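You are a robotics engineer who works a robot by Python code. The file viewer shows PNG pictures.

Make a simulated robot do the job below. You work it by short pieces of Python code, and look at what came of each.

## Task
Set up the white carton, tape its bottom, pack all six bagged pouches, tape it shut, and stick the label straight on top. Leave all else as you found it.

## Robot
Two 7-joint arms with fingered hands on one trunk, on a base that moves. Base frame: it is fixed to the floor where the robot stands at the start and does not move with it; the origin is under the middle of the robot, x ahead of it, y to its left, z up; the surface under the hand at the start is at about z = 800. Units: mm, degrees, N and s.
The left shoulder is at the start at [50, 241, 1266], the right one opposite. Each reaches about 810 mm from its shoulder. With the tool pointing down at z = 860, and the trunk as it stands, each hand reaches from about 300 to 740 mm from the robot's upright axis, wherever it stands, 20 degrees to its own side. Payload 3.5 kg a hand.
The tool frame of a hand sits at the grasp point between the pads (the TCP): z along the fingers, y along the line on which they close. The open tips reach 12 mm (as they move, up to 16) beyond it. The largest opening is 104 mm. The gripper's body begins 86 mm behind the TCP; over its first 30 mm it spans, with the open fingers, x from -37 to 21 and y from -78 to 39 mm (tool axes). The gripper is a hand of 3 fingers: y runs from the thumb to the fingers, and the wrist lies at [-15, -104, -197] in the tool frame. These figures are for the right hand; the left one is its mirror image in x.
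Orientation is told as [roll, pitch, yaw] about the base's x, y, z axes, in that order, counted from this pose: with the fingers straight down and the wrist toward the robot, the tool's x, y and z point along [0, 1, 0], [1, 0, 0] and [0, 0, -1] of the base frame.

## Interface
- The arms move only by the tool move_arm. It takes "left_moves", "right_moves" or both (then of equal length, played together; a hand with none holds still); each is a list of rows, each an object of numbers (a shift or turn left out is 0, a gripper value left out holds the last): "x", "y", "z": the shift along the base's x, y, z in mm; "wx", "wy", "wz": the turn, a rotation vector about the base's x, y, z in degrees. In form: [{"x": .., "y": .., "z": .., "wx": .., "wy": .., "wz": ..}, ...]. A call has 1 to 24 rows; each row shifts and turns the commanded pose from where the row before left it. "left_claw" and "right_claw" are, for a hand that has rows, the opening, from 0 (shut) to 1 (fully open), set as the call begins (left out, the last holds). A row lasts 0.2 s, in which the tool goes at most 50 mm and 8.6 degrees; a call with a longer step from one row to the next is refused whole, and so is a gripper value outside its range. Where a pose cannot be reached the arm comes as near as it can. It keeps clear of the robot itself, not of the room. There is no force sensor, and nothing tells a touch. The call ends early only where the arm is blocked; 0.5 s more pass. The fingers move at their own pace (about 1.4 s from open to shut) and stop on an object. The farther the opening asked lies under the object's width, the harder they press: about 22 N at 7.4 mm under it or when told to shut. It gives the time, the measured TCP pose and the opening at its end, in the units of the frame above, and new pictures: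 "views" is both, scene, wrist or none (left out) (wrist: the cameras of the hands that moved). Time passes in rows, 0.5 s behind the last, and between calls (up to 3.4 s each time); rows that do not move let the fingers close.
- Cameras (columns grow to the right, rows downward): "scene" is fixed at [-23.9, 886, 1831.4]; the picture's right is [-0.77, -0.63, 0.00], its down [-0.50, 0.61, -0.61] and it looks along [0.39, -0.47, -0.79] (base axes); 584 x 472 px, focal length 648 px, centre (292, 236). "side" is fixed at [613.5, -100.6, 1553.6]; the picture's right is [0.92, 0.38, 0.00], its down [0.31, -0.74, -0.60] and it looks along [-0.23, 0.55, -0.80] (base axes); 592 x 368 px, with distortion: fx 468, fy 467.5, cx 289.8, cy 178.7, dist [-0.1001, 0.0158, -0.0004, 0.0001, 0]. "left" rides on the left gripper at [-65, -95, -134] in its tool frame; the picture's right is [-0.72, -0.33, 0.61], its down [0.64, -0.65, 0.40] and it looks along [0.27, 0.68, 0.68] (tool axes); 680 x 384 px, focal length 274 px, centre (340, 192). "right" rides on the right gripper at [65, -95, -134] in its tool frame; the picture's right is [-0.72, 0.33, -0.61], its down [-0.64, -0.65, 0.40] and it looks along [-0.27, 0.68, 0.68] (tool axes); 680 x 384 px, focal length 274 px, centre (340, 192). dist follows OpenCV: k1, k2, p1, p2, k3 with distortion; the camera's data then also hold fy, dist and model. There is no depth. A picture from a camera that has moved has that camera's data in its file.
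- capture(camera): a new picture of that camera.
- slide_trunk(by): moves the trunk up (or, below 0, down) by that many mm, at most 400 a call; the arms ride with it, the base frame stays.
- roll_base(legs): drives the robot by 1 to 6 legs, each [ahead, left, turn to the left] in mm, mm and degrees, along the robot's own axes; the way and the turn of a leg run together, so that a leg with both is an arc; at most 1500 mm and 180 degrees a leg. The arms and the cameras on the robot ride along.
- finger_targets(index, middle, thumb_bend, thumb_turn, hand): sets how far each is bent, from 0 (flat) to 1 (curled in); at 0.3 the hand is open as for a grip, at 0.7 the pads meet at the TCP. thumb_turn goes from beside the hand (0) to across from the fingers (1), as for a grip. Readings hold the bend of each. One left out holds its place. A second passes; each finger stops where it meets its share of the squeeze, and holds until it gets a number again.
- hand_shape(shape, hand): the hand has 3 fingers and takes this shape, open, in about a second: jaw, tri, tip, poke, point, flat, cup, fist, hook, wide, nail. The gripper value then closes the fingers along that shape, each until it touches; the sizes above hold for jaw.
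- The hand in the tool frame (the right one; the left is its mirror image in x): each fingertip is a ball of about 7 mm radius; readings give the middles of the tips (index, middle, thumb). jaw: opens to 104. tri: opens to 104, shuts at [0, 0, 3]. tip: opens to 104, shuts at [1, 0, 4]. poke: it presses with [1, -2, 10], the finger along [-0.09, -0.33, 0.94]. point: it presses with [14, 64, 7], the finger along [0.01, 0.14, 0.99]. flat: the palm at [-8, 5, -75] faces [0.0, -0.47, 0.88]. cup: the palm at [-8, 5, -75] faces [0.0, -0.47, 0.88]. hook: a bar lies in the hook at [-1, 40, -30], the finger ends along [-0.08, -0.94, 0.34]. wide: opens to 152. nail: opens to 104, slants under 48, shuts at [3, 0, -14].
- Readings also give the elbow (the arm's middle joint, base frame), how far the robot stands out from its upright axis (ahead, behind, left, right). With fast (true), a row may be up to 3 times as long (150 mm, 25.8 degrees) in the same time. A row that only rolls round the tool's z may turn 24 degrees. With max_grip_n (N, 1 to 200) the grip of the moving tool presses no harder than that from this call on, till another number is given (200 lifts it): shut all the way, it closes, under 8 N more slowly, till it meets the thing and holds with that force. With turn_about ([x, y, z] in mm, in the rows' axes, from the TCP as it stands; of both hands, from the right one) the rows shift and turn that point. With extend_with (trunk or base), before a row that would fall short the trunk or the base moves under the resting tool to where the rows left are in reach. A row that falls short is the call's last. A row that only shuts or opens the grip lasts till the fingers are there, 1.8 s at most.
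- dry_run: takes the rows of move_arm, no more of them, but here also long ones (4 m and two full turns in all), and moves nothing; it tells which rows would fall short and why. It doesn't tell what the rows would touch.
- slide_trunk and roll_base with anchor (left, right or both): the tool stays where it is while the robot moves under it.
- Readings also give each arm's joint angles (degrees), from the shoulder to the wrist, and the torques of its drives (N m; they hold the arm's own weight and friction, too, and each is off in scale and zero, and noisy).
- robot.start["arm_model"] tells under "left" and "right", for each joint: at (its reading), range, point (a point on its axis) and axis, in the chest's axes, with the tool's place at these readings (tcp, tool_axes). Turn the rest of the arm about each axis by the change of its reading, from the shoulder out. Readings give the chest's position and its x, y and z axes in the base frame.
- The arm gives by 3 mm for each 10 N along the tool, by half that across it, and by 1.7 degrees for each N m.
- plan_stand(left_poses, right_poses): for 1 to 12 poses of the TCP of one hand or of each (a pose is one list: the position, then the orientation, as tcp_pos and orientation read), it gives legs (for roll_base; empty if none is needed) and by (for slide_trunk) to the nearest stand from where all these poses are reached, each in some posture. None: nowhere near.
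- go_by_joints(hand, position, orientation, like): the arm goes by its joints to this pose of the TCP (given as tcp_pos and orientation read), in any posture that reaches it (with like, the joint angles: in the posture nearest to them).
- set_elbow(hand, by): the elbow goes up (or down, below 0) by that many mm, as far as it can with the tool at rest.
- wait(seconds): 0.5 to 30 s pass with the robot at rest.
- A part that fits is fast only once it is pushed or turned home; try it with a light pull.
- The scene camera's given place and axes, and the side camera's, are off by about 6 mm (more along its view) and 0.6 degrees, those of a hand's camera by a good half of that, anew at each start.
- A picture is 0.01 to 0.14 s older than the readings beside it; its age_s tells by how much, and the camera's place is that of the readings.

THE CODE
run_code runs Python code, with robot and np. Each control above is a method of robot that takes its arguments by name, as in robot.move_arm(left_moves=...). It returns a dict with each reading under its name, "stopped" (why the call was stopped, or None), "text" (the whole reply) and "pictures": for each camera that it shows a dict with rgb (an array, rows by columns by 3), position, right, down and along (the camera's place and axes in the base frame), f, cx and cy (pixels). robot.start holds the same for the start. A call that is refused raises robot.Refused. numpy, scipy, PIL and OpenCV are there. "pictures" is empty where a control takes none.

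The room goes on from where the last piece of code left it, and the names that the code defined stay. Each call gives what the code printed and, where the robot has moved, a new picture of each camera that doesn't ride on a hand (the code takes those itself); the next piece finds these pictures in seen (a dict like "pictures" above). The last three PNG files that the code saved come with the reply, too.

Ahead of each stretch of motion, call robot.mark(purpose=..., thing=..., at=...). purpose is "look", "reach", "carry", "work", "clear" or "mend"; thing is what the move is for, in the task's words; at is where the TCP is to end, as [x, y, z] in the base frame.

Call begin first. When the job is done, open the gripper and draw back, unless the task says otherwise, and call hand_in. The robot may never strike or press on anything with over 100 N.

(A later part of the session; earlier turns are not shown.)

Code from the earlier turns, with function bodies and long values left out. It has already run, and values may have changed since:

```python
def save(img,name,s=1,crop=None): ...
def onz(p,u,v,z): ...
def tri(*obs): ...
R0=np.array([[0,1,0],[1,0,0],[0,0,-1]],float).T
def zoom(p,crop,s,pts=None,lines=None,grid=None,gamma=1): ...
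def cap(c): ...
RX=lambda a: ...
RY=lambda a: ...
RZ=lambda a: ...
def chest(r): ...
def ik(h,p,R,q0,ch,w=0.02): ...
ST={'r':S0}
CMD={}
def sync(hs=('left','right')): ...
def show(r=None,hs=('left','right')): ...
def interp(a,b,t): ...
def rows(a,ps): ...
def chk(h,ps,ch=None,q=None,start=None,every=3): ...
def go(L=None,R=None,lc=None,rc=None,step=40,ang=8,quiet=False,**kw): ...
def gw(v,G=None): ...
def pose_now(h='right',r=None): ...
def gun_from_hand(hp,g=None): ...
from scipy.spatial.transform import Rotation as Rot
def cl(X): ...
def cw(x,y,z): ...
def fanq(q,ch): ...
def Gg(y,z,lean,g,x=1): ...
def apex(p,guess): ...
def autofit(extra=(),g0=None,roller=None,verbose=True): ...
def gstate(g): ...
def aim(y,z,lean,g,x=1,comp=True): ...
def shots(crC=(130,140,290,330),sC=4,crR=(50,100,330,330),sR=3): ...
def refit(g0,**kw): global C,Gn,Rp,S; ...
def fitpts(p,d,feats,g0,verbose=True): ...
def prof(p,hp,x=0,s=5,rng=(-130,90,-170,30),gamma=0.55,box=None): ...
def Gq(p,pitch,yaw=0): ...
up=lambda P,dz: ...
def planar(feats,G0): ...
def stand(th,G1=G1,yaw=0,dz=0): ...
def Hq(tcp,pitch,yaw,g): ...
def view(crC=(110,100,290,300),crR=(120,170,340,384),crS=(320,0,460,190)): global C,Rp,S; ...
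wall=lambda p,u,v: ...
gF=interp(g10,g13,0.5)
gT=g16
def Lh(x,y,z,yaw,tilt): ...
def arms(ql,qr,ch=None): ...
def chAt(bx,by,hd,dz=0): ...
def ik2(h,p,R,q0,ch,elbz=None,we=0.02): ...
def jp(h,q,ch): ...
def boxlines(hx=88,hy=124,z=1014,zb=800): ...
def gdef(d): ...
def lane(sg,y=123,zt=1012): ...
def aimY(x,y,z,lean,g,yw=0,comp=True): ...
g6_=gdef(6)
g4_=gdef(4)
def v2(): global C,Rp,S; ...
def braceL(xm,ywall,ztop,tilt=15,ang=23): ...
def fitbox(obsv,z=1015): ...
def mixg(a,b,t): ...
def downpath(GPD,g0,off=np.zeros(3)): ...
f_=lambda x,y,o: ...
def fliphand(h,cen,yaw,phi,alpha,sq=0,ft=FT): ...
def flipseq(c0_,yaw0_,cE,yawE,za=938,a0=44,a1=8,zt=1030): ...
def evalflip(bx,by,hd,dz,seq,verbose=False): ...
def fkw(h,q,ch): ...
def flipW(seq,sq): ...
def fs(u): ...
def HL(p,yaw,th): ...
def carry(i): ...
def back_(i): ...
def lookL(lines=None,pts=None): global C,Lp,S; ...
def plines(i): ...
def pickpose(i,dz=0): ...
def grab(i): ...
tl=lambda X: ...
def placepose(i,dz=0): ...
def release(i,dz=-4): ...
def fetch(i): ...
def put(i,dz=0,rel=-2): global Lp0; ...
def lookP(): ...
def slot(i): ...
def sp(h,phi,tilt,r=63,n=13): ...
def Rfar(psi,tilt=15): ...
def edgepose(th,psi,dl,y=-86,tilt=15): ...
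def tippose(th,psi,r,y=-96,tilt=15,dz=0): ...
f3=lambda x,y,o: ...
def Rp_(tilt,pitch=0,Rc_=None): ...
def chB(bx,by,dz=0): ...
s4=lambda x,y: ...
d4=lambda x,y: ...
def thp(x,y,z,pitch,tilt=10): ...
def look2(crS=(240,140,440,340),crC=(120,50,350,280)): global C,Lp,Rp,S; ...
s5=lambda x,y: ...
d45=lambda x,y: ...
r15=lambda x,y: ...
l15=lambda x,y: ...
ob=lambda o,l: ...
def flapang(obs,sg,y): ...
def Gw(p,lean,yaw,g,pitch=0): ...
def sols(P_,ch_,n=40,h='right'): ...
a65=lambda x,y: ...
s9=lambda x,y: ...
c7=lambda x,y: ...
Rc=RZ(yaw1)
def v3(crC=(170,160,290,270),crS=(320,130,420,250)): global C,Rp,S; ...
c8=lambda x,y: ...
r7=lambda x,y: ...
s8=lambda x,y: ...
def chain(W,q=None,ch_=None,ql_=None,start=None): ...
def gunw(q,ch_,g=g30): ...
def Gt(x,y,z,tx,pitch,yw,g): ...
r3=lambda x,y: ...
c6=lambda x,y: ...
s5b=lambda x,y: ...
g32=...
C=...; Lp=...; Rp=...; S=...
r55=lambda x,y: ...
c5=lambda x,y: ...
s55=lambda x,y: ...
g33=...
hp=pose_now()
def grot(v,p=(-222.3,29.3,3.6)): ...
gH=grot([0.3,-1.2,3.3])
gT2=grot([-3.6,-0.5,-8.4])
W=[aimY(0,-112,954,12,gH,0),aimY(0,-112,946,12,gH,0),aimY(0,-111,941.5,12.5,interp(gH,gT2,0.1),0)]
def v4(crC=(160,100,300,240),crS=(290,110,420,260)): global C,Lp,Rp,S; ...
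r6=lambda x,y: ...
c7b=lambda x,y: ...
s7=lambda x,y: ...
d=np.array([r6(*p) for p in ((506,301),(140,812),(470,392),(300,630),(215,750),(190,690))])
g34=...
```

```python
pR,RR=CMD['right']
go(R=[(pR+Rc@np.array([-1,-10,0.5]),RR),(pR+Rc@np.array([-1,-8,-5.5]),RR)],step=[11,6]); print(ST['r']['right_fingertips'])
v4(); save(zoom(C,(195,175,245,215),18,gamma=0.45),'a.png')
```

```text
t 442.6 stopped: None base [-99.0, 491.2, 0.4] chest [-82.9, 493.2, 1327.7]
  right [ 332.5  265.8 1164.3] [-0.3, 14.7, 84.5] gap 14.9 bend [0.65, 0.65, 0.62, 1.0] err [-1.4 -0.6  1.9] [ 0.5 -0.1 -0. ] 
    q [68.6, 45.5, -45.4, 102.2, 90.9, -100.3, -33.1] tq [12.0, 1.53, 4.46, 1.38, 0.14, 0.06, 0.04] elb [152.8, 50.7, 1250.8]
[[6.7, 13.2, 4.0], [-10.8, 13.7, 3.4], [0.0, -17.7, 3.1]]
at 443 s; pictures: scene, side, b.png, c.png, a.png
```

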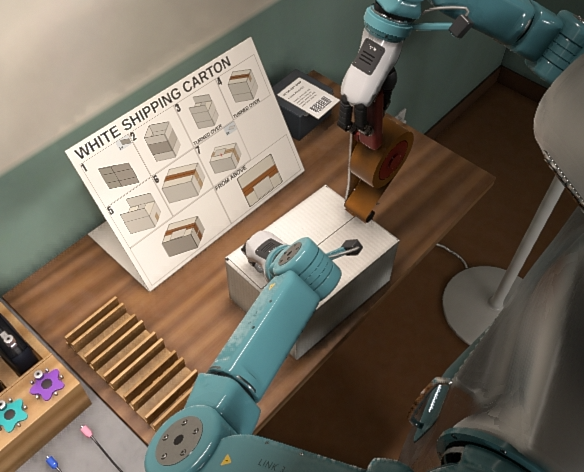

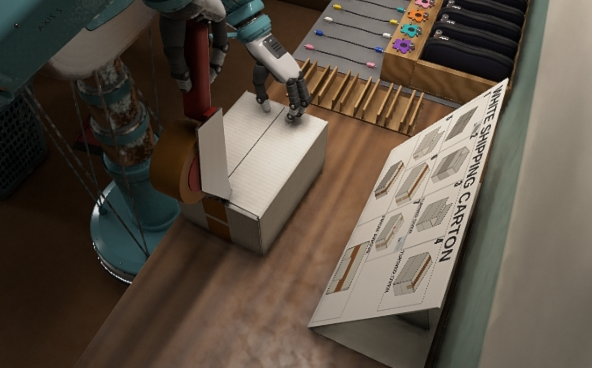

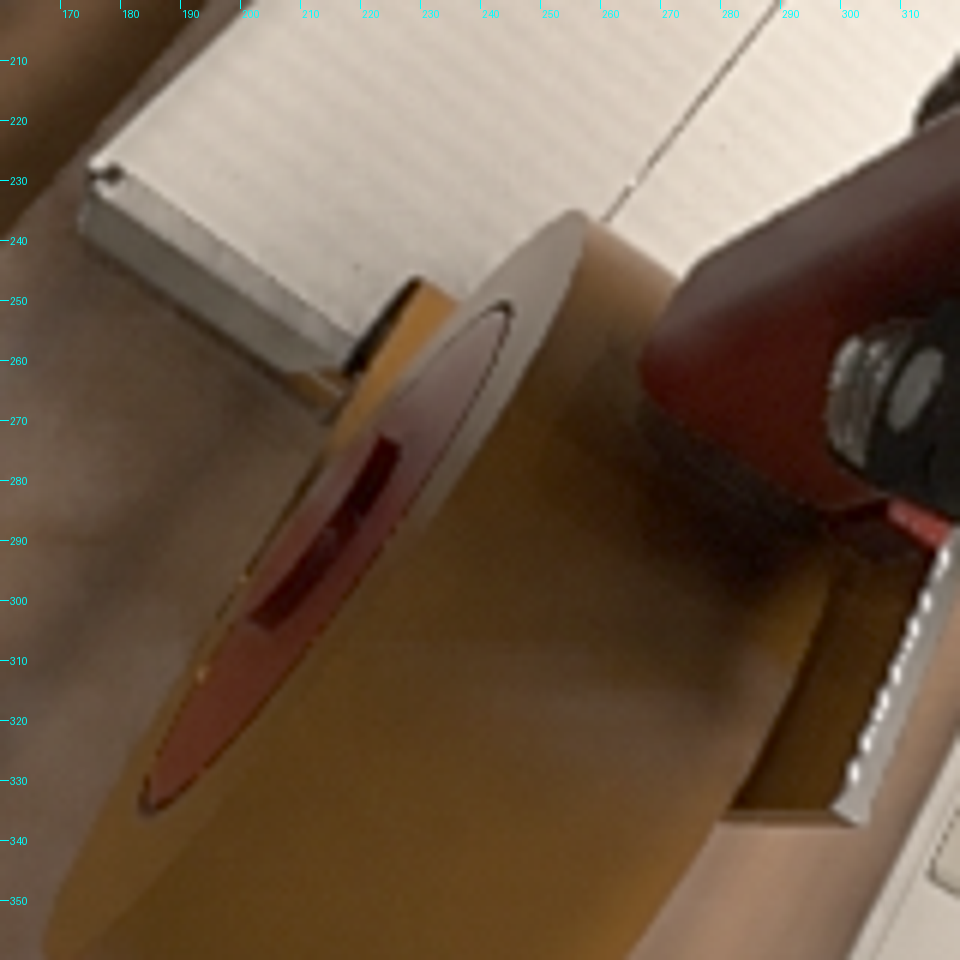

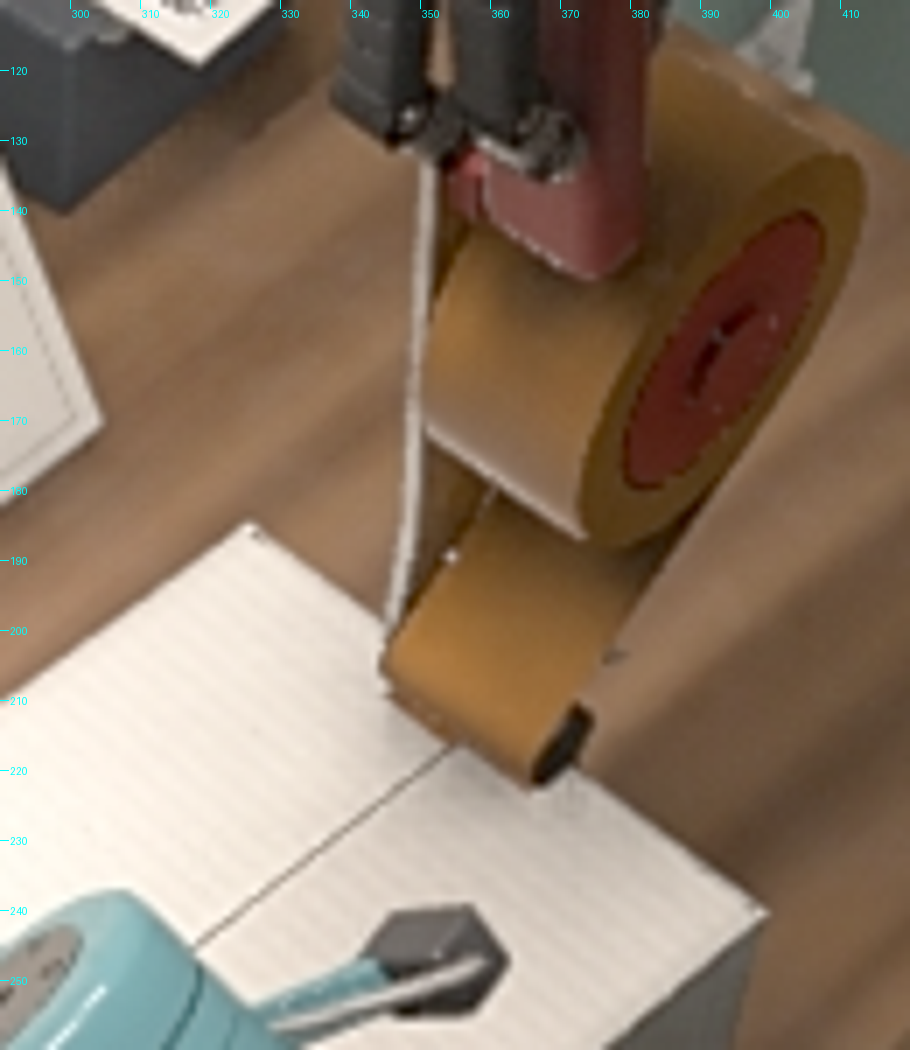

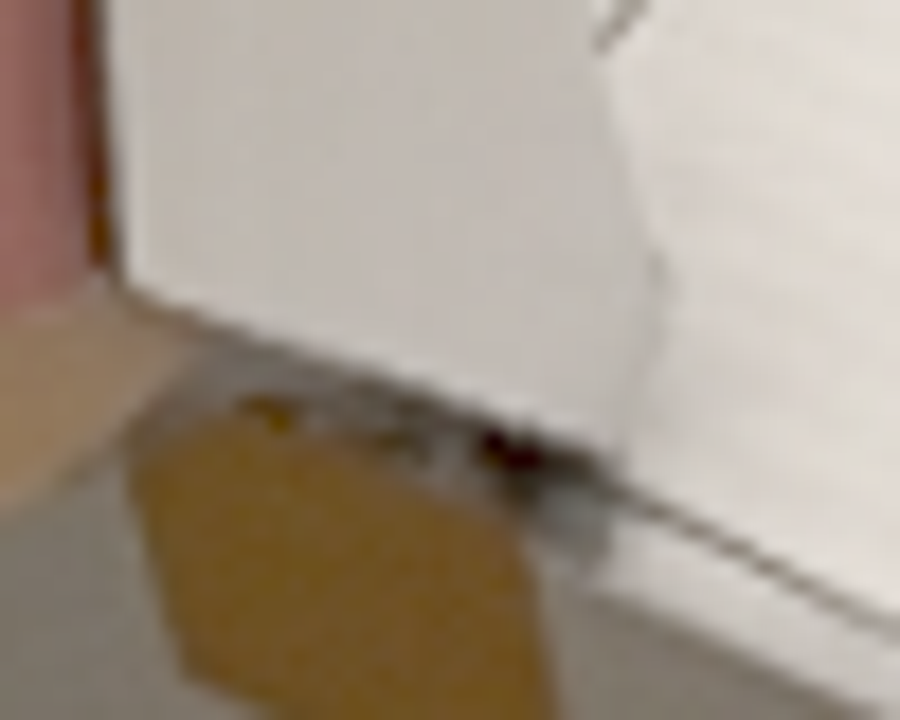

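```python
W=[aimY(0,-108,937,15,interp(gH,gT2,0.35),0),aimY(0,-98,938,18,interp(gH,gT2,0.8),0),aimY(0,-80,938.5,19,gT2,0),aimY(0,-30,938.5,19,gT2,0)]
go(R=W,step=15); print(ST['r']['right_fingertips']); show(hs=['left'])
v4(crC=(170,70,310,220),crS=(270,130,400,280))
```

```text
t 445.1 stopped: None base [-99.0, 491.2, 0.4] chest [-82.6, 492.8, 1327.7]
  right [ 347.9  379.  1164.5] [0.1, 11.0, 88.0] gap 15.7 bend [0.65, 0.65, 0.62, 1.0] err [-0.3 -0.7  3.3] [ 0.1  0.2 -0.1] 
    q [72.0, 29.2, -50.1, 96.1, 86.2, -97.3, -27.5] tq [13.18, 0.61, 4.21, 1.7, 0.25, 0.54, 0.06] elb [201.3, 126.7, 1246.7]
[[6.7, 13.2, 4.0], [-10.8, 13.7, 3.4], [0.9, -17.0, 1.9]]
t 445.1 stopped: None base [-99.0, 491.2, 0.4] chest [-82.6, 492.8, 1327.7]
  left [363.1 452.1 944.6] [-10.1, -3.5, -6.7] gap 37.6 bend [0.56, 0.56, 0.56, 1.0] err [1.2 0.  7.1] [-0.1  0.   0.2] 
    q [56.0, 14.5, -84.2, 95.0, 16.5, -69.7, 82.5] tq [6.46, -0.12, 1.77, 2.58, 1.17, -0.17, -0.21] elb [177.3, 782.8, 1147.9]
at 445 s; pictures: scene, side, a.png, b.png, c.png
```

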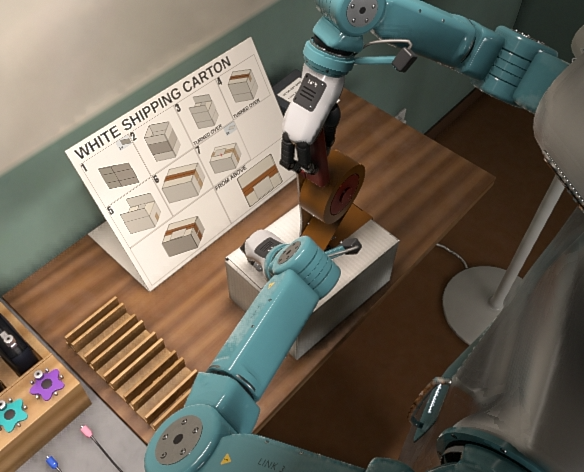

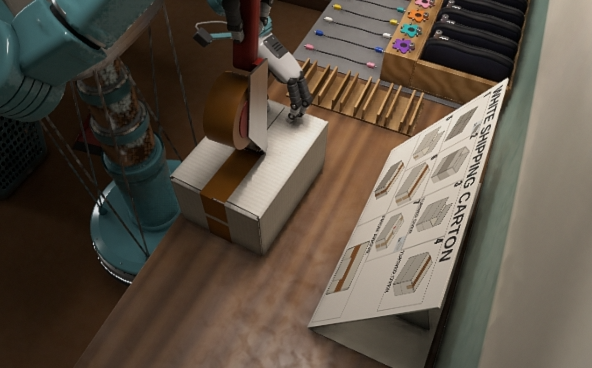

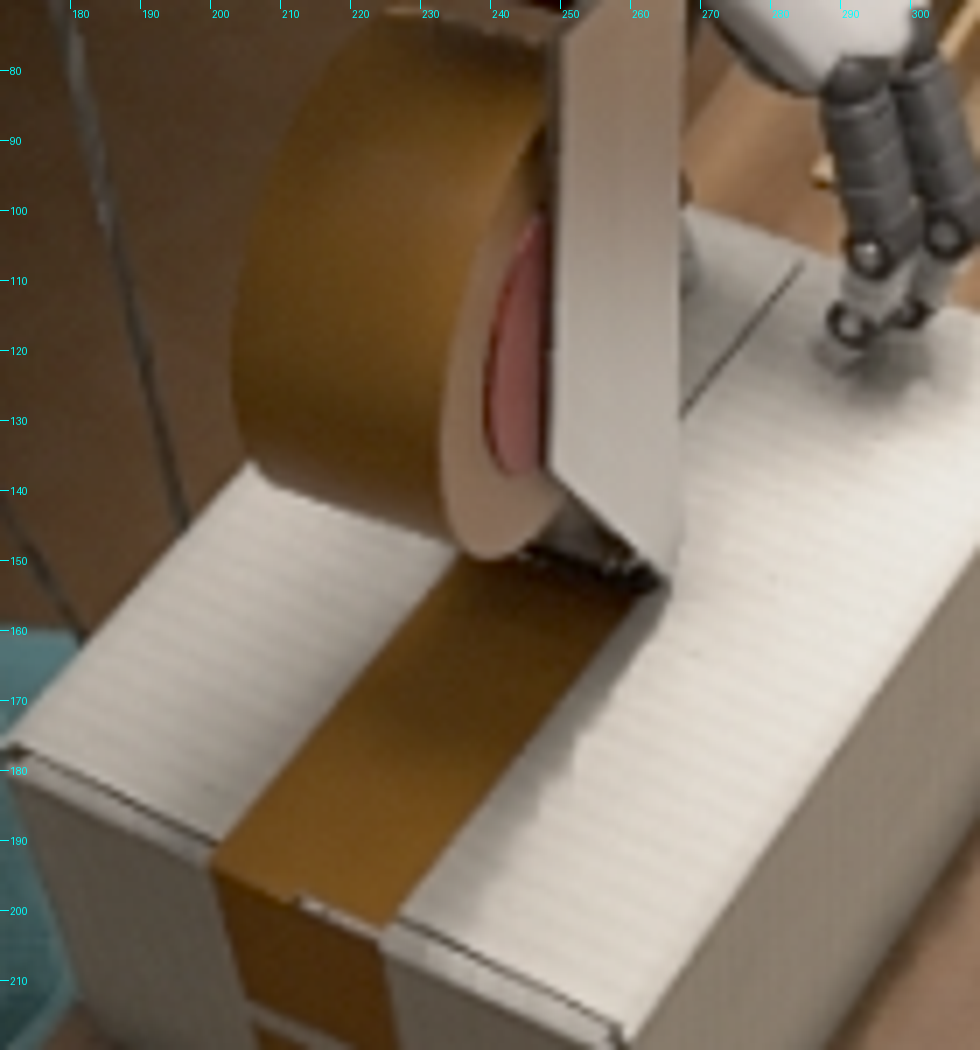

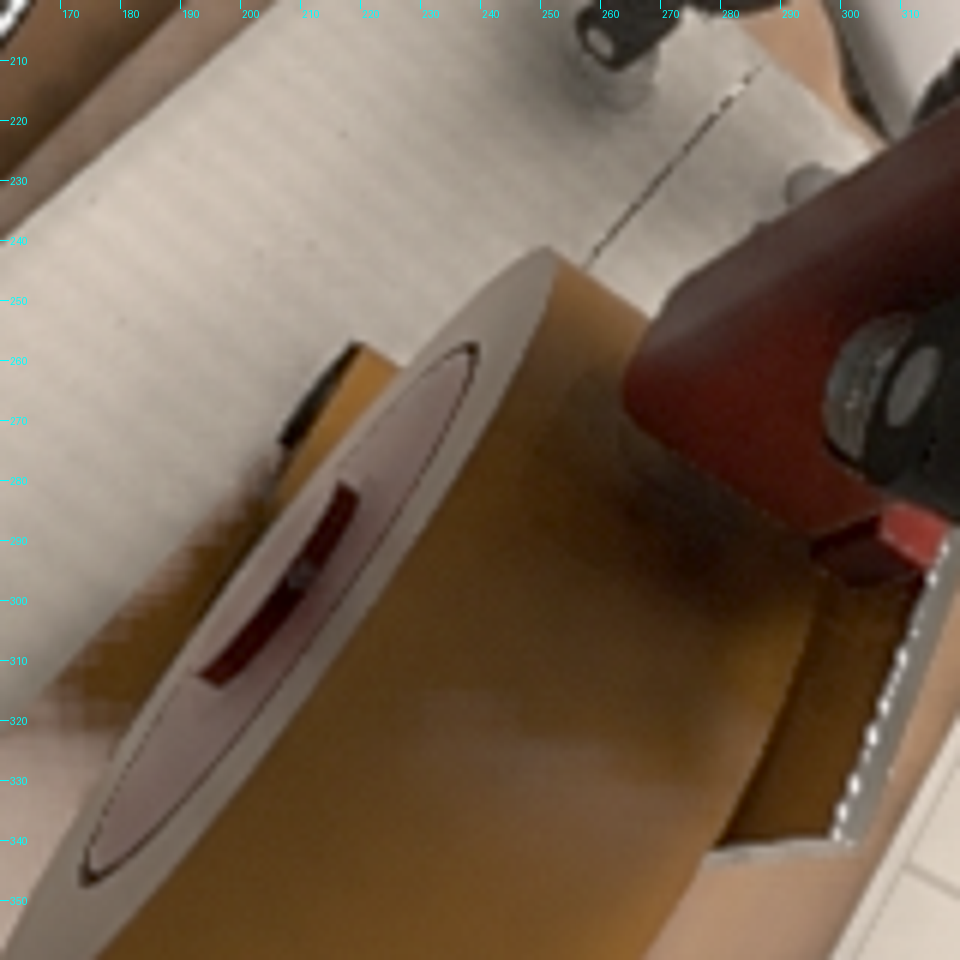

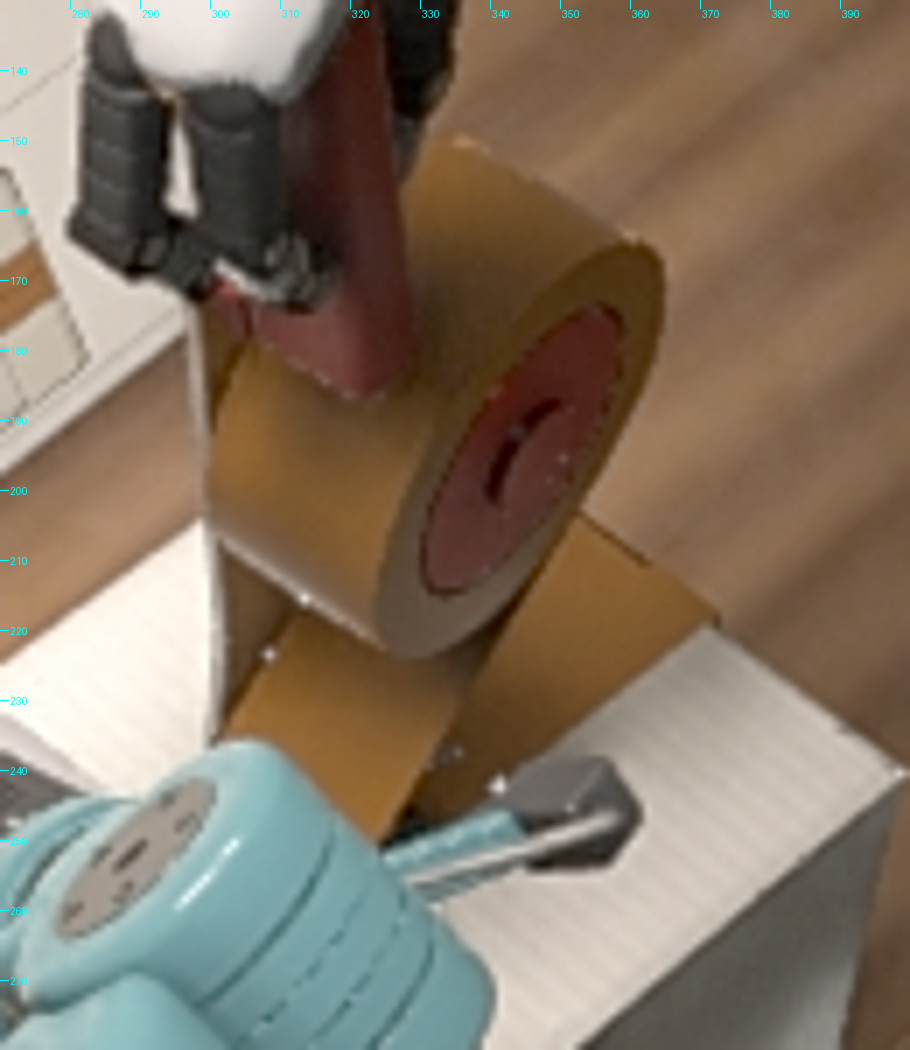

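```python
c7c=lambda x,y:(170+x/7,70+y/7); s7c=lambda x,y:(270+x/7,130+y/7)
d=np.array([r6(*p) for p in ((476,343),(84,885),(440,435),(270,680),(170,815),(140,750))])
g35=fitpts(Rp,d,[(Rp,[0,0,27],r6(320,395)),(Rp,[-180.6,71,-26],r6(851,843)),(C,[-180.5,71,-25.5],c7c(561,40)),(C,[-75.5,73,-27],c7c(552,467)),(S,[-105.5,58.2,28.5],s7c(533,458))],g34)
print('vs gF',Rot.from_matrix(g35[1]@gF[1].T).as_rotvec(degrees=True)); gstate(g35)
print('tape edges',[cl(onz(C,*c7c(*p),931)).round(1) for p in ((213,862),(385,928),(455,565),(640,597))])
ch0=chest(ST['r']); bnow=np.array(ST['r']['robot x, y, heading']); print(bnow)
def chB(bx,by,hd=0,dz=0):
    A_=RZ(hd-bnow[2]); return (np.array([bx,by,dz])+A_@(ch0[0]-[bnow[0],bnow[1],0]),A_@ch0[1])
def LB(y,tilt=42,yw=-90,z=940,x=0): return (cw(x,y,z),Rc@RY(-tilt)@RZ(yw)@R0)
RW=[aimY(0,60,938.5,18,g35,0),aimY(0,112,938.5,24,g35,0),aimY(0,130,938,40,g4_,0),aimY(0,123,922,46,g6_,0),aimY(0,121,846,47,g6_,0),aimY(0,160,850,45,g6_,0)]
for b in ((-130,600,0),(-150,620,0),(-110,630,0),(-120,640,-8),(-120,600,8)):
    ch_=chB(*b); print('base',b)
    ql=np.array([55,-1,-78,63,76,-54,-36.]); 
    for k in range(3): ql,e=ik('left',*LB(-40),ql,ch_)
    print('  left',ql.round(),'%.1f'%e,*jp('left',ql,ch_))
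    q=np.array(ST['r']['right_joint angles'])
    for P_ in RW:
        for k in range(2): q,e=ik('right',*P_,q,ch_)
        print('   ',P_[0].round(),q.round(),'%.1f'%e,*jp('right',q,ch_),'arms',arms(ql,q,ch_)[0])
```

```text
grip [-221.3   28.7    1.5] rot [  1.1 -35.8  -0.8] res [ 0.4  0.5  1.3  2.3  0.8  0.3 -0.7 -0.8 -1.8 -0.  -1.9 -1.5 -1.2  0.1  0.3  0.9  1.2  0.   0.  -0.5  0.  -0.  -0.1]
tips in gun [[-217.5   15.3    8. ]
 [-217.9   15.2   -9.6]
 [-219.3   45.7    2.8]]
vs gF [ 2.4 -2.5 -1. ]
roller [  0.9  -1.4 941.9] lean 11.3 s axis [-0.994, -0.107, -0.007]
tape edges [array([ -22.8, -124.3,  931. ]), array([  22.5, -120.2,  931. ]), array([-22.4, -21.2, 931. ]), array([ 23.2,  -7.8, 931. ])]
[-99.  491.2   0.4]
base (-130, 600, 0)
  left [ 58. -21. -90.  47.  27. -26. -19.] 12.1 [ 128.  706. 1170.] [ 234.  459. 1094.]
    [ 360.  465. 1161.] [ 87.  30. -70.  83.  93. -89. -29.] 0.0 [ 179.  233. 1307.] [ 371.  423. 1380.] arms 143.0
    [ 369.  539. 1155.] [ 95.  15. -83.  71.  95. -86. -26.] 0.0 [ 204.  308. 1341.] [ 382.  521. 1378.] arms 165.0
    [ 376.  616. 1130.] [ 95. -21. -90.  25.  87. -96. -40.] 3.0 [ 177.  495. 1337.] [ 391.  675. 1345.] arms 191.0
    [ 378.  628. 1101.] [ 91. -21. -90.  31.  79. -96. -35.] 22.7 [ 177.  495. 1318.] [ 373.  695. 1311.] arms 187.0
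    [ 378.  629. 1022.] [ 82. -21. -90.  30.  71. -89. -34.] 29.0 [ 172.  495. 1274.] [ 367.  692. 1235.] arms 142.0
    [ 382.  661. 1031.] [ 83. -21. -90.  33.  73. -86. -32.] 40.5 [ 173.  495. 1281.] [ 359.  702. 1250.] arms 150.0
base (-150, 620, 0)
  left [ 58. -21. -90.  44.  29. -21. -21.] 33.8 [ 110.  726. 1172.] [ 226.  485. 1092.]
    [ 360.  465. 1161.] [ 87.  30. -70.  77.  93. -90. -35.] 0.0 [ 160.  253. 1310.] [ 371.  423. 1380.] arms 149.0
    [ 369.  539. 1155.] [ 95.  15. -83.  66.  96. -86. -31.] 0.0 [ 183.  327. 1341.] [ 382.  521. 1378.] arms 166.0
    [ 376.  616. 1130.] [ 95. -21. -90.  20.  86. -95. -45.] 5.4 [ 157.  515. 1337.] [ 388.  674. 1345.] arms 190.0
    [ 378.  628. 1101.] [ 91. -21. -90.  26.  78. -95. -40.] 23.4 [ 157.  515. 1318.] [ 370.  696. 1311.] arms 185.0
    [ 378.  629. 1022.] [ 82. -21. -90.  25.  71. -87. -39.] 29.6 [ 152.  515. 1275.] [ 363.  694. 1235.] arms 144.0
    [ 382.  661. 1031.] [ 83. -21. -90.  28.  73. -85. -36.] 40.3 [ 154.  515. 1282.] [ 355.  706. 1249.] arms 152.0
base (-110, 630, 0)
  left [ 55. -21. -90.  50.  20. -26. -14.] 28.7 [ 142.  736. 1161.] [ 233.  481. 1091.]
    [ 360.  465. 1161.] [ 86.  37. -69.  90.  94. -90. -29.] 0.0 [ 182.  231. 1305.] [ 371.  423. 1380.] arms 145.0
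    [ 369.  539. 1155.] [ 95.  23. -83.  81.  96. -86. -23.] 0.0 [ 214.  300. 1340.] [ 382.  521. 1378.] arms 160.0
    [ 376.  616. 1130.] [ 99.  -8. -99.  50.  97. -93. -28.] 0.0 [ 219.  461. 1356.] [ 395.  678. 1344.] arms 182.0
    [ 378.  628. 1101.] [  91.  -21.  -93.   29.   81. -100.  -36.] 0.7 [ 197.  525. 1316.] [ 399.  719. 1304.] arms 186.0
    [ 378.  629. 1022.] [ 81. -21. -90.  28.  71. -93. -36.] 7.5 [ 191.  525. 1270.] [ 391.  716. 1227.] arms 147.0
    [ 382.  661. 1031.] [ 82. -21. -90.  32.  73. -91. -33.] 18.9 [ 193.  525. 1278.] [ 382.  728. 1243.] arms 156.0
base (-120, 640, -8)
  left [ 59. -21. -90.  44.  21. -29.  -9.] 8.0 [ 154.  709. 1175.] [ 237.  454. 1095.]
    [ 360.  465. 1161.] [ 88.  24. -71.  76.  94. -90. -38.] 0.0 [ 152.  262. 1312.] [ 371.  423. 1380.] arms 140.0
    [ 369.  539. 1155.] [ 95.  10. -84.  66.  97. -86. -33.] 0.0 [ 177.  333. 1344.] [ 382.  521. 1378.] arms 159.0
    [ 376.  616. 1130.] [ 95. -21. -90.  33.  87. -95. -40.] 7.3 [ 169.  493. 1338.] [ 385.  671. 1346.] arms 179.0
    [ 378.  628. 1101.] [ 91. -21. -90.  38.  79. -95. -36.] 26.8 [ 170.  493. 1318.] [ 368.  690. 1312.] arms 175.0
    [ 378.  629. 1022.] [ 81. -21. -90.  37.  70. -89. -36.] 32.7 [ 164.  494. 1271.] [ 362.  689. 1236.] arms 130.0
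    [ 382.  661. 1031.] [ 83. -21. -90.  40.  72. -86. -33.] 44.1 [ 165.  494. 1278.] [ 354.  698. 1250.] arms 138.0
base (-120, 600, 8)
  left [ 53. -21. -90.  53.  26. -23. -25.] 40.0 [ 109.  739. 1154.] [ 224.  493. 1087.]
    [ 360.  465. 1161.] [ 84.  44. -67.  97.  93. -89. -22.] 0.0 [ 206.  211. 1300.] [ 371.  423. 1380.] arms 153.0
    [ 369.  539. 1155.] [ 94.  29. -82.  86.  94. -86. -17.] 0.0 [ 239.  284. 1336.] [ 382.  521. 1378.] arms 167.0
    [ 376.  616. 1130.] [ 100.   -2. -100.   54.   98.  -93.  -23.] 0.0 [ 240.  446. 1358.] [ 395.  678. 1344.] arms 192.0
    [ 378.  628. 1101.] [  94.  -14. -103.   34.   94.  -97.  -30.] 0.0 [ 217.  508. 1328.] [ 400.  719. 1304.] arms 196.0
    [ 378.  629. 1022.] [ 82. -21. -93.  19.  75. -93. -37.] 1.4 [ 194.  538. 1272.] [ 398.  722. 1224.] arms 160.0
    [ 382.  661. 1031.] [ 83. -21. -90.  22.  75. -91. -34.] 12.3 [ 195.  538. 1279.] [ 389.  736. 1241.] arms 168.0
at 445 s; pictures: none, as the robot has not moved
```

```python
RW=[aimY(0,0,938.5,12,g35,0),aimY(0,112,938.5,20,g35,0),aimY(0,123,922,45,g6_,0),aimY(0,121,846,46,g6_,0),aimY(0,150,850,42,g6_,0)]
res=[]
for bx in (-45,-70,-95):
  for by in (590,615,640):
    for hd in (-6,0,8):
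        ch_=chB(bx,by,hd); ql=np.array([55,-1,-78,63,76,-54,-36.])
        for k in range(2): ql,el=ik('left',*LB(35),ql,ch_)
        q=np.array(ST['r']['right_joint angles']); m=[];E=0;am=999
        for i,P_ in enumerate(RW):
            for k in range(2): q,e=ik('right',*P_,q,ch_)
            m.append(min(q[1]+23,q[3]-2)); E=max(E,e)
            if i>0: am=min(am,arms(ql,q,ch_)[0])
        res.append((min(min(m),ql[1]+23)-E-el,bx,by,hd,np.round(m),ql.round(),round(E,1),round(el,1),am))
for r_ in sorted(res,key=lambda a:-a[0])[:10]: print(r_)
```

```text
(np.float64(13.52643738750903), -45, 590, 8, array([89., 61., 18., 16., 16.]), array([ 45.,  -9., -85.,  78.,  15., -43., -23.]), np.float64(0.0), np.float64(0.0), np.float64(136.0))
(np.float64(12.12049398599671), -70, 590, 8, array([86., 60., 16., 13., 14.]), array([ 48., -11., -85.,  73.,  20., -39., -25.]), np.float64(0.0), np.float64(0.0), np.float64(136.0))
(np.float64(11.120249155803824), -45, 640, 0, array([83., 58., 17., 14., 15.]), array([ 47., -12., -85.,  73.,  10., -44., -14.]), np.float64(0.0), np.float64(0.0), np.float64(136.0))
(np.float64(10.161067280355605), -70, 640, 0, array([80., 56., 14., 12., 12.]), array([ 50., -13., -85.,  68.,  14., -41., -16.]), np.float64(0.0), np.float64(0.0), np.float64(136.0))
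(np.float64(9.520283099673268), -95, 590, 8, array([83., 58., 13., 10., 10.]), array([ 51., -13., -85.,  66.,  25., -35., -28.]), np.float64(0.0), np.float64(0.0), np.float64(136.0))
(np.float64(9.099781882810595), -45, 615, 0, array([80., 54., 12.,  9.,  9.]), array([ 45.,  -7., -83.,  80.,  10., -46., -16.]), np.float64(0.0), np.float64(0.0), np.float64(136.0))
(np.float64(8.565427208924909), -45, 615, 8, array([94., 65., 23., 21., 21.]), array([ 46., -14., -87.,  72.,  15., -41., -21.]), np.float64(0.0), np.float64(0.0), np.float64(136.0))
(np.float64(7.09958631929461), -95, 640, 0, array([77., 54., 11.,  7.,  8.]), array([ 52., -14., -85.,  62.,  19., -36., -19.]), np.float64(0.0), np.float64(0.0), np.float64(136.0))
(np.float64(6.986408264168681), -70, 615, 8, array([90., 64., 22., 19., 19.]), array([ 49., -16., -87.,  66.,  20., -37., -24.]), np.float64(0.0), np.float64(0.0), np.float64(136.0))
(np.float64(5.480717242617338), -70, 615, 0, array([77., 52.,  9.,  6.,  6.]), array([ 47.,  -8., -82.,  75.,  14., -43., -19.]), np.float64(0.0), np.float64(0.0), np.float64(136.0))
at 445 s; pictures: none, as the robot has not moved
```

```python
def LB(y,tilt=42,yw=-90,z=940,x=0): return (cw(x,y,z),Rc@RX(-4.5)@RY(-tilt)@RZ(yw)@R0)
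Wl=[(CMD['left'][0]+[-4,1,22],CMD['left'][1]),(cw(-40,92,975),Rc@RX(-8)@RY(-14)@RZ(-25)@R0),(cw(-66,70,978),Rc@RX(-6)@RY(-30)@RZ(-62)@R0),LB(42,z=972,x=-68)]
chk('left',Wl,every=3); t=robot.dry_run(left_moves=rows(CMD['left'],Wl))['text']; print(t)
if t.startswith('every'):
    robot.mark(purpose='clear',thing='white carton',at=Wl[-1][0].round().tolist())
    go(L=Wl,step=[22,30,30,30],ang=8.4)
    robot.mark(purpose='work',thing='tape on the top seam',at=CMD['right'][0].round().tolist())
    keepR=CMD['right']
    # arc: displacement measured along mean heading
    b=np.array(ST['r']['robot x, y, heading']); dv=np.array([-65,595.])-b[:2]; th=8-b[2]; A_=RZ(-(b[2]+th/2))[:2,:2]; leg=[*(A_@dv),th]; print(leg)
    r=robot.roll_base(legs=[[float(v) for v in leg]],anchor='both');ST['r']=r; sync(); print(r['text'].split('chest axes')[-1]); show(); print(keepR[0]-CMD['right'][0],np.degrees(Rot.from_matrix(keepR[1]@CMD['right'][1].T).as_rotvec()))
    v4(crC=(170,70,340,240),crS=(220,130,400,300))
```

```text
l 0 [358. 453. 959.] [ 57.  15. -84.  99.  18. -73.  82.] e0.0 elb [ 180.  787. 1155.]
l 3 [312. 454. 976.] [ 58.  26. -94. 114.   2. -58.  64.] e0.0 elb [ 170.  838. 1164.]
l 6 [291. 433. 976.] [  64.   25. -102.  115.   -2.  -46.   37.] e0.0 elb [ 182.  835. 1182.]
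l 8 [287. 414. 972.] [  68.   20. -106.  112.    3.  -43.   19.] e0.0 elb [ 197.  813. 1195.]
every row is in reach
left fingertips at the last pose, as now bent (base frame): [[281.0, 388.0, 968.0], [293.0, 389.0, 979.0], [290.0, 441.0, 969.0]]
t 449.2 stopped: None base [-99.0, 491.2, 0.4] chest [-82.5, 492.9, 1327.6]
  left [287.  412.6 973.4] [41.9, -4.4, -96.8] gap 39.4 bend [0.56, 0.56, 0.55, 1.0] err [-0.5 -1.7  1.4] [ 0.1  0.1 -0.1] 
    q [78.4, 16.0, -117.7, 112.3, -1.8, -43.3, 35.7] tq [11.12, -0.03, 6.07, 2.31, -0.42, -0.01, -0.03] elb [221.1, 792.9, 1241.7]
[np.float64(41.510817087479744), np.float64(101.03114403355929), np.float64(7.6)]
: [[0.9892, 0.138, -0.0504], [-0.1381, 0.9904, 0.0002], [0.05, 0.0068, 0.9987]]
t 452.2 stopped: None base [-70.6, 594.3, 8.0] chest [-48.5, 598.9, 1329.1]
  left [285.5 413.1 974.1] [42.3, -4.4, -96.3] gap 39.4 bend [0.56, 0.56, 0.55, 1.0] err [0. 0. 0.] [0. 0. 0.] 
    q [74.8, -10.2, -115.9, 95.3, 6.2, -45.4, 32.6] tq [9.8, -1.94, 6.28, 1.58, -0.52, 0.13, -0.04] elb [219.7, 799.4, 1222.5]
  right [ 348.5  380.1 1163.8] [-0.2, 10.7, 88.2] gap 15.7 bend [0.65, 0.65, 0.62, 1.0] err [0. 0. 0.] [0. 0. 0.] 
    q [59.3, 60.6, -37.5, 114.3, 98.6, -94.4, -31.5] tq [9.06, 3.23, 3.93, 0.09, 0.2, 0.25, 0.01] elb [183.7, 132.1, 1255.0]
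[-0.3 -0.4 -2.6] [-0.4  0.1 -0.2]
at 452 s; pictures: scene, side, a.png, b.png, c.png
```

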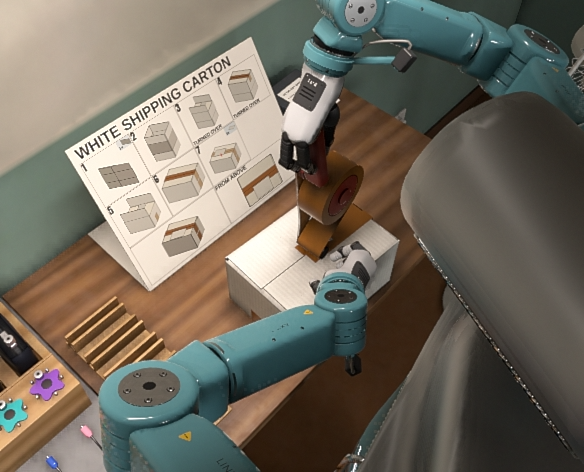

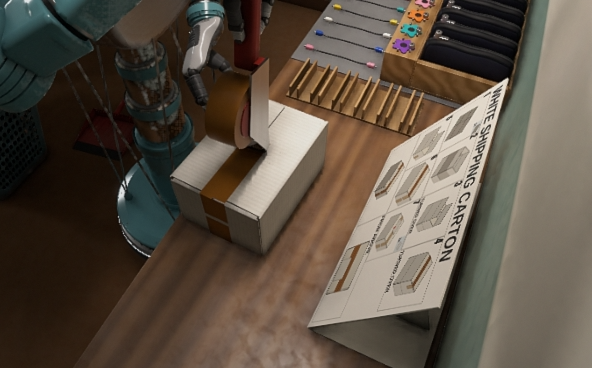

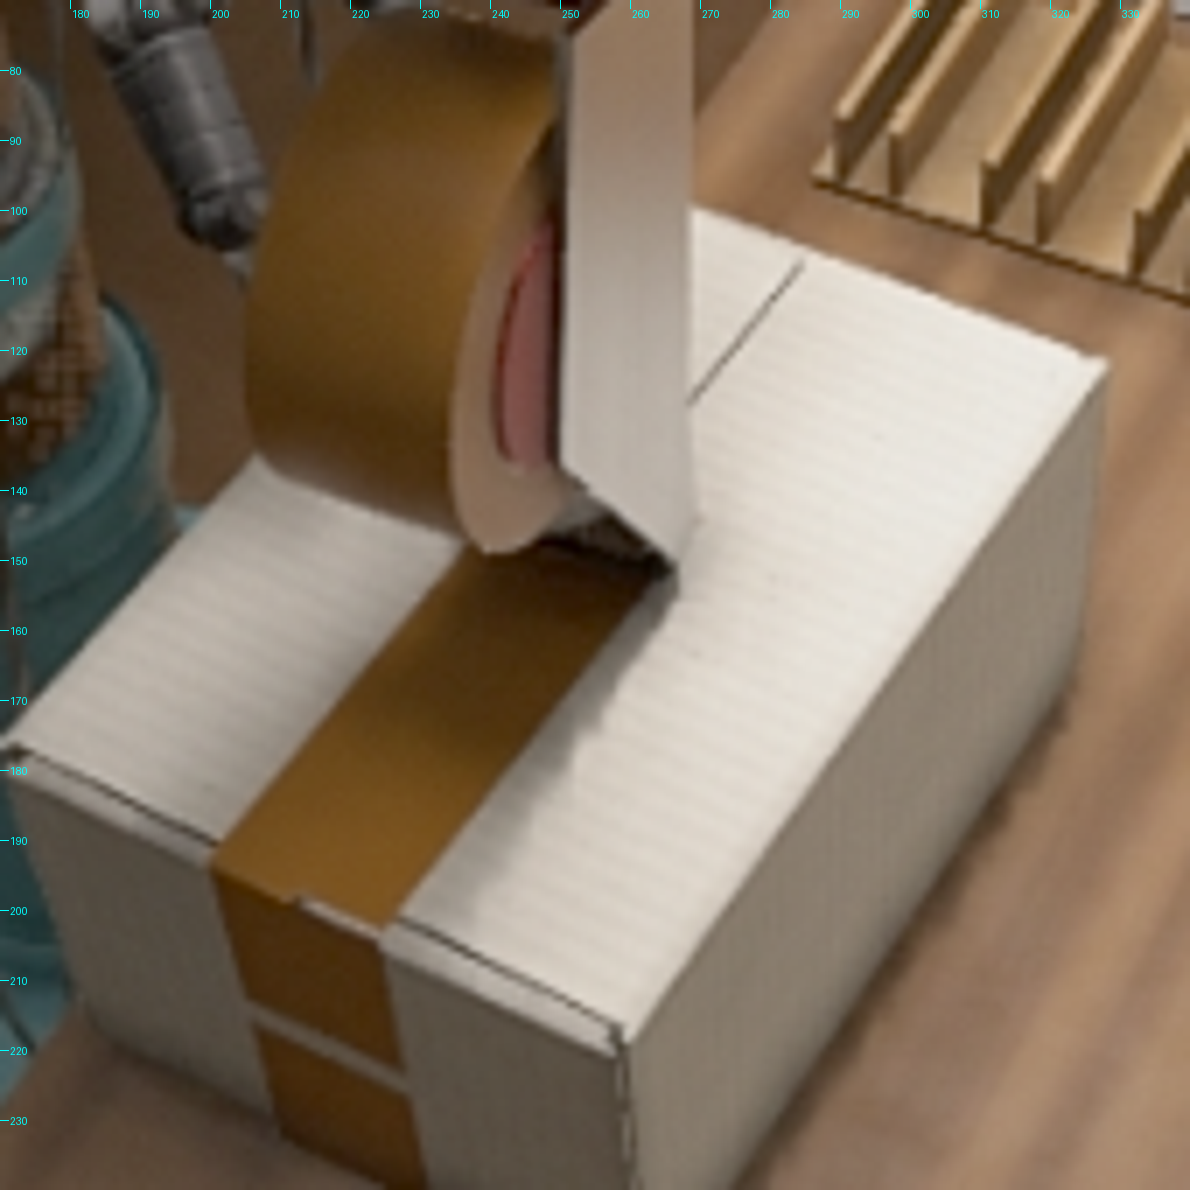

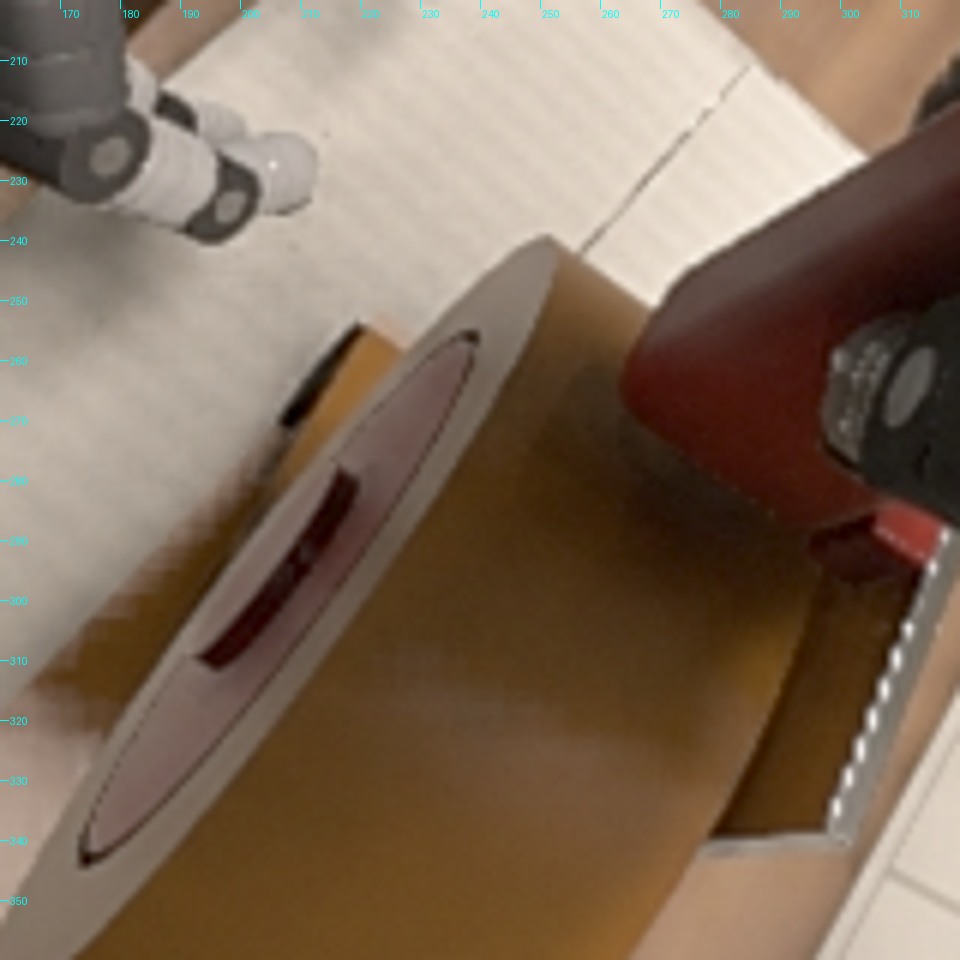

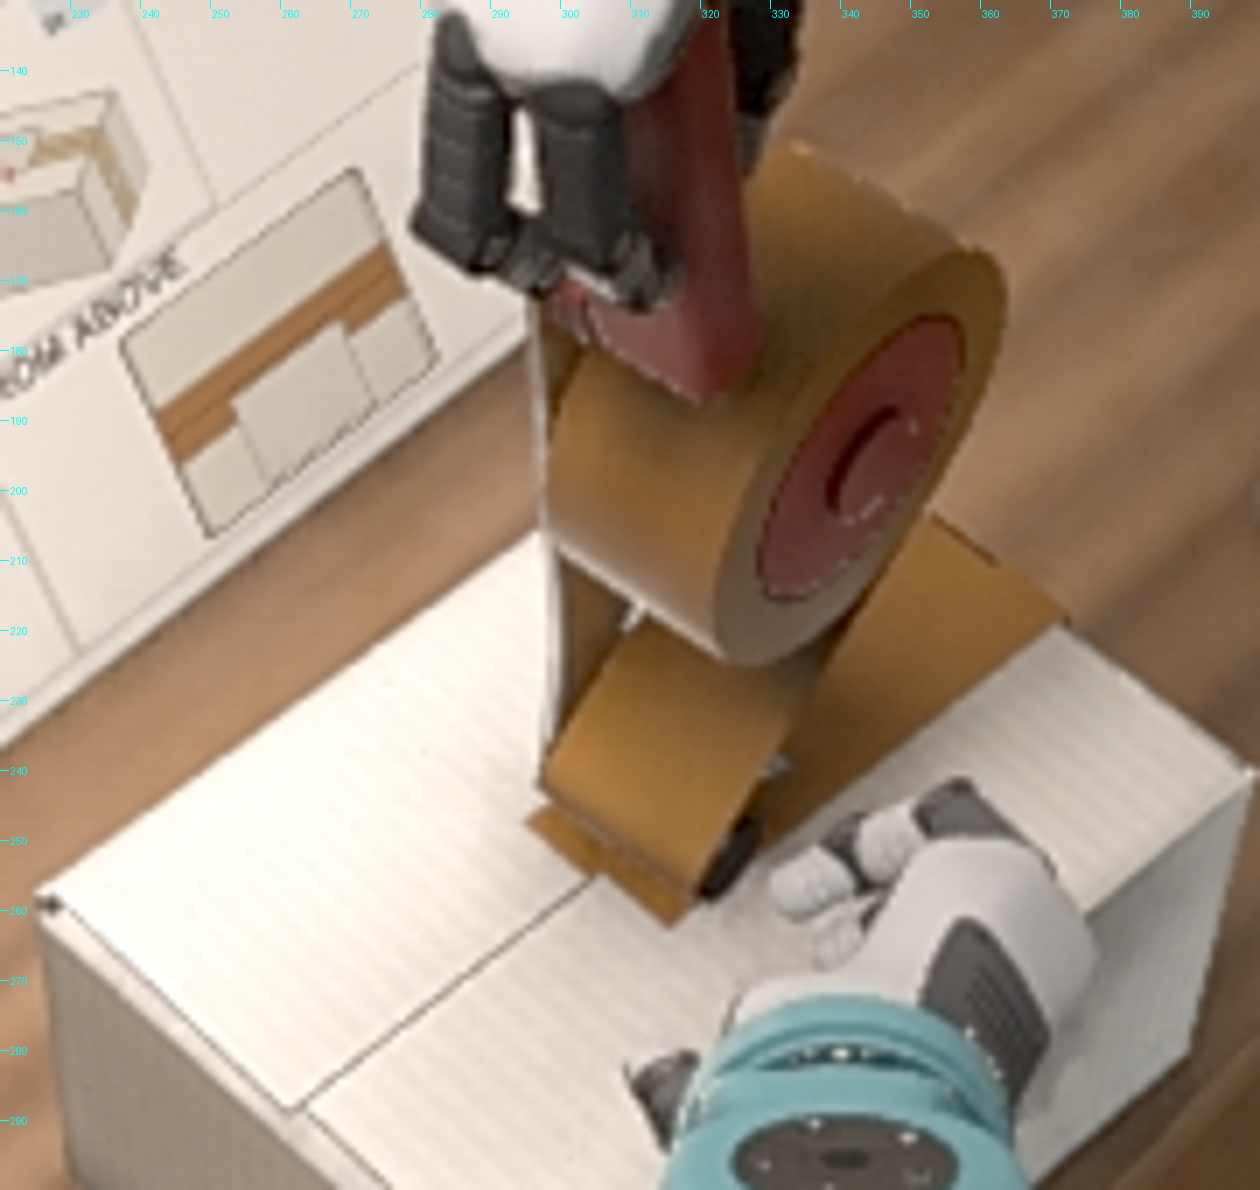

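```python
gM2=grot([1.0,-2.0,-2.5],(-221.5,28.8,2.2))
W=[aimY(0,6,936,12,g35,0),aimY(0,50,936,14,interp(g35,gM2,0.5),0),aimY(0,108,936,18,gM2,0)]
print(robot.dry_run(right_moves=rows(CMD['right'],W+[aimY(0,123,922,45,g6_,0),aimY(0,121,846,46,g6_,0)]))['text'])
robot.mark(purpose='work',thing='tape on the top seam',at=W[-1][0].round().tolist())
go(R=W,step=15,ang=3); print(ST['r']['right_fingertips'])
v4(crC=(200,40,350,190),crS=(210,180,350,340))
```

```text
every row is in reach
right fingertips at the last pose, as now bent (base frame): [[371.0, 631.0, 1012.0], [389.0, 631.0, 1012.0], [376.0, 614.0, 1037.0]]
t 455.1 stopped: None base [-70.6, 594.4, 8.0] chest [-48.5, 599.2, 1329.1]
  right [ 364.7  514.8 1161.2] [0.4, 15.9, 83.3] gap 15.8 bend [0.65, 0.65, 0.62, 1.0] err [-0.6  1.8  2.6] [ 0.1  0.1 -0.1] 
    q [70.8, 35.1, -50.6, 107.9, 83.5, -99.1, -10.1] tq [12.78, -0.02, 4.54, 0.92, 0.03, 0.44, 0.05] elb [272.8, 243.3, 1244.7]
[[6.7, 13.2, 4.0], [-10.8, 13.7, 3.4], [1.4, -17.0, 2.1]]
at 455 s; pictures: scene, side, a.png, b.png, c.png
```

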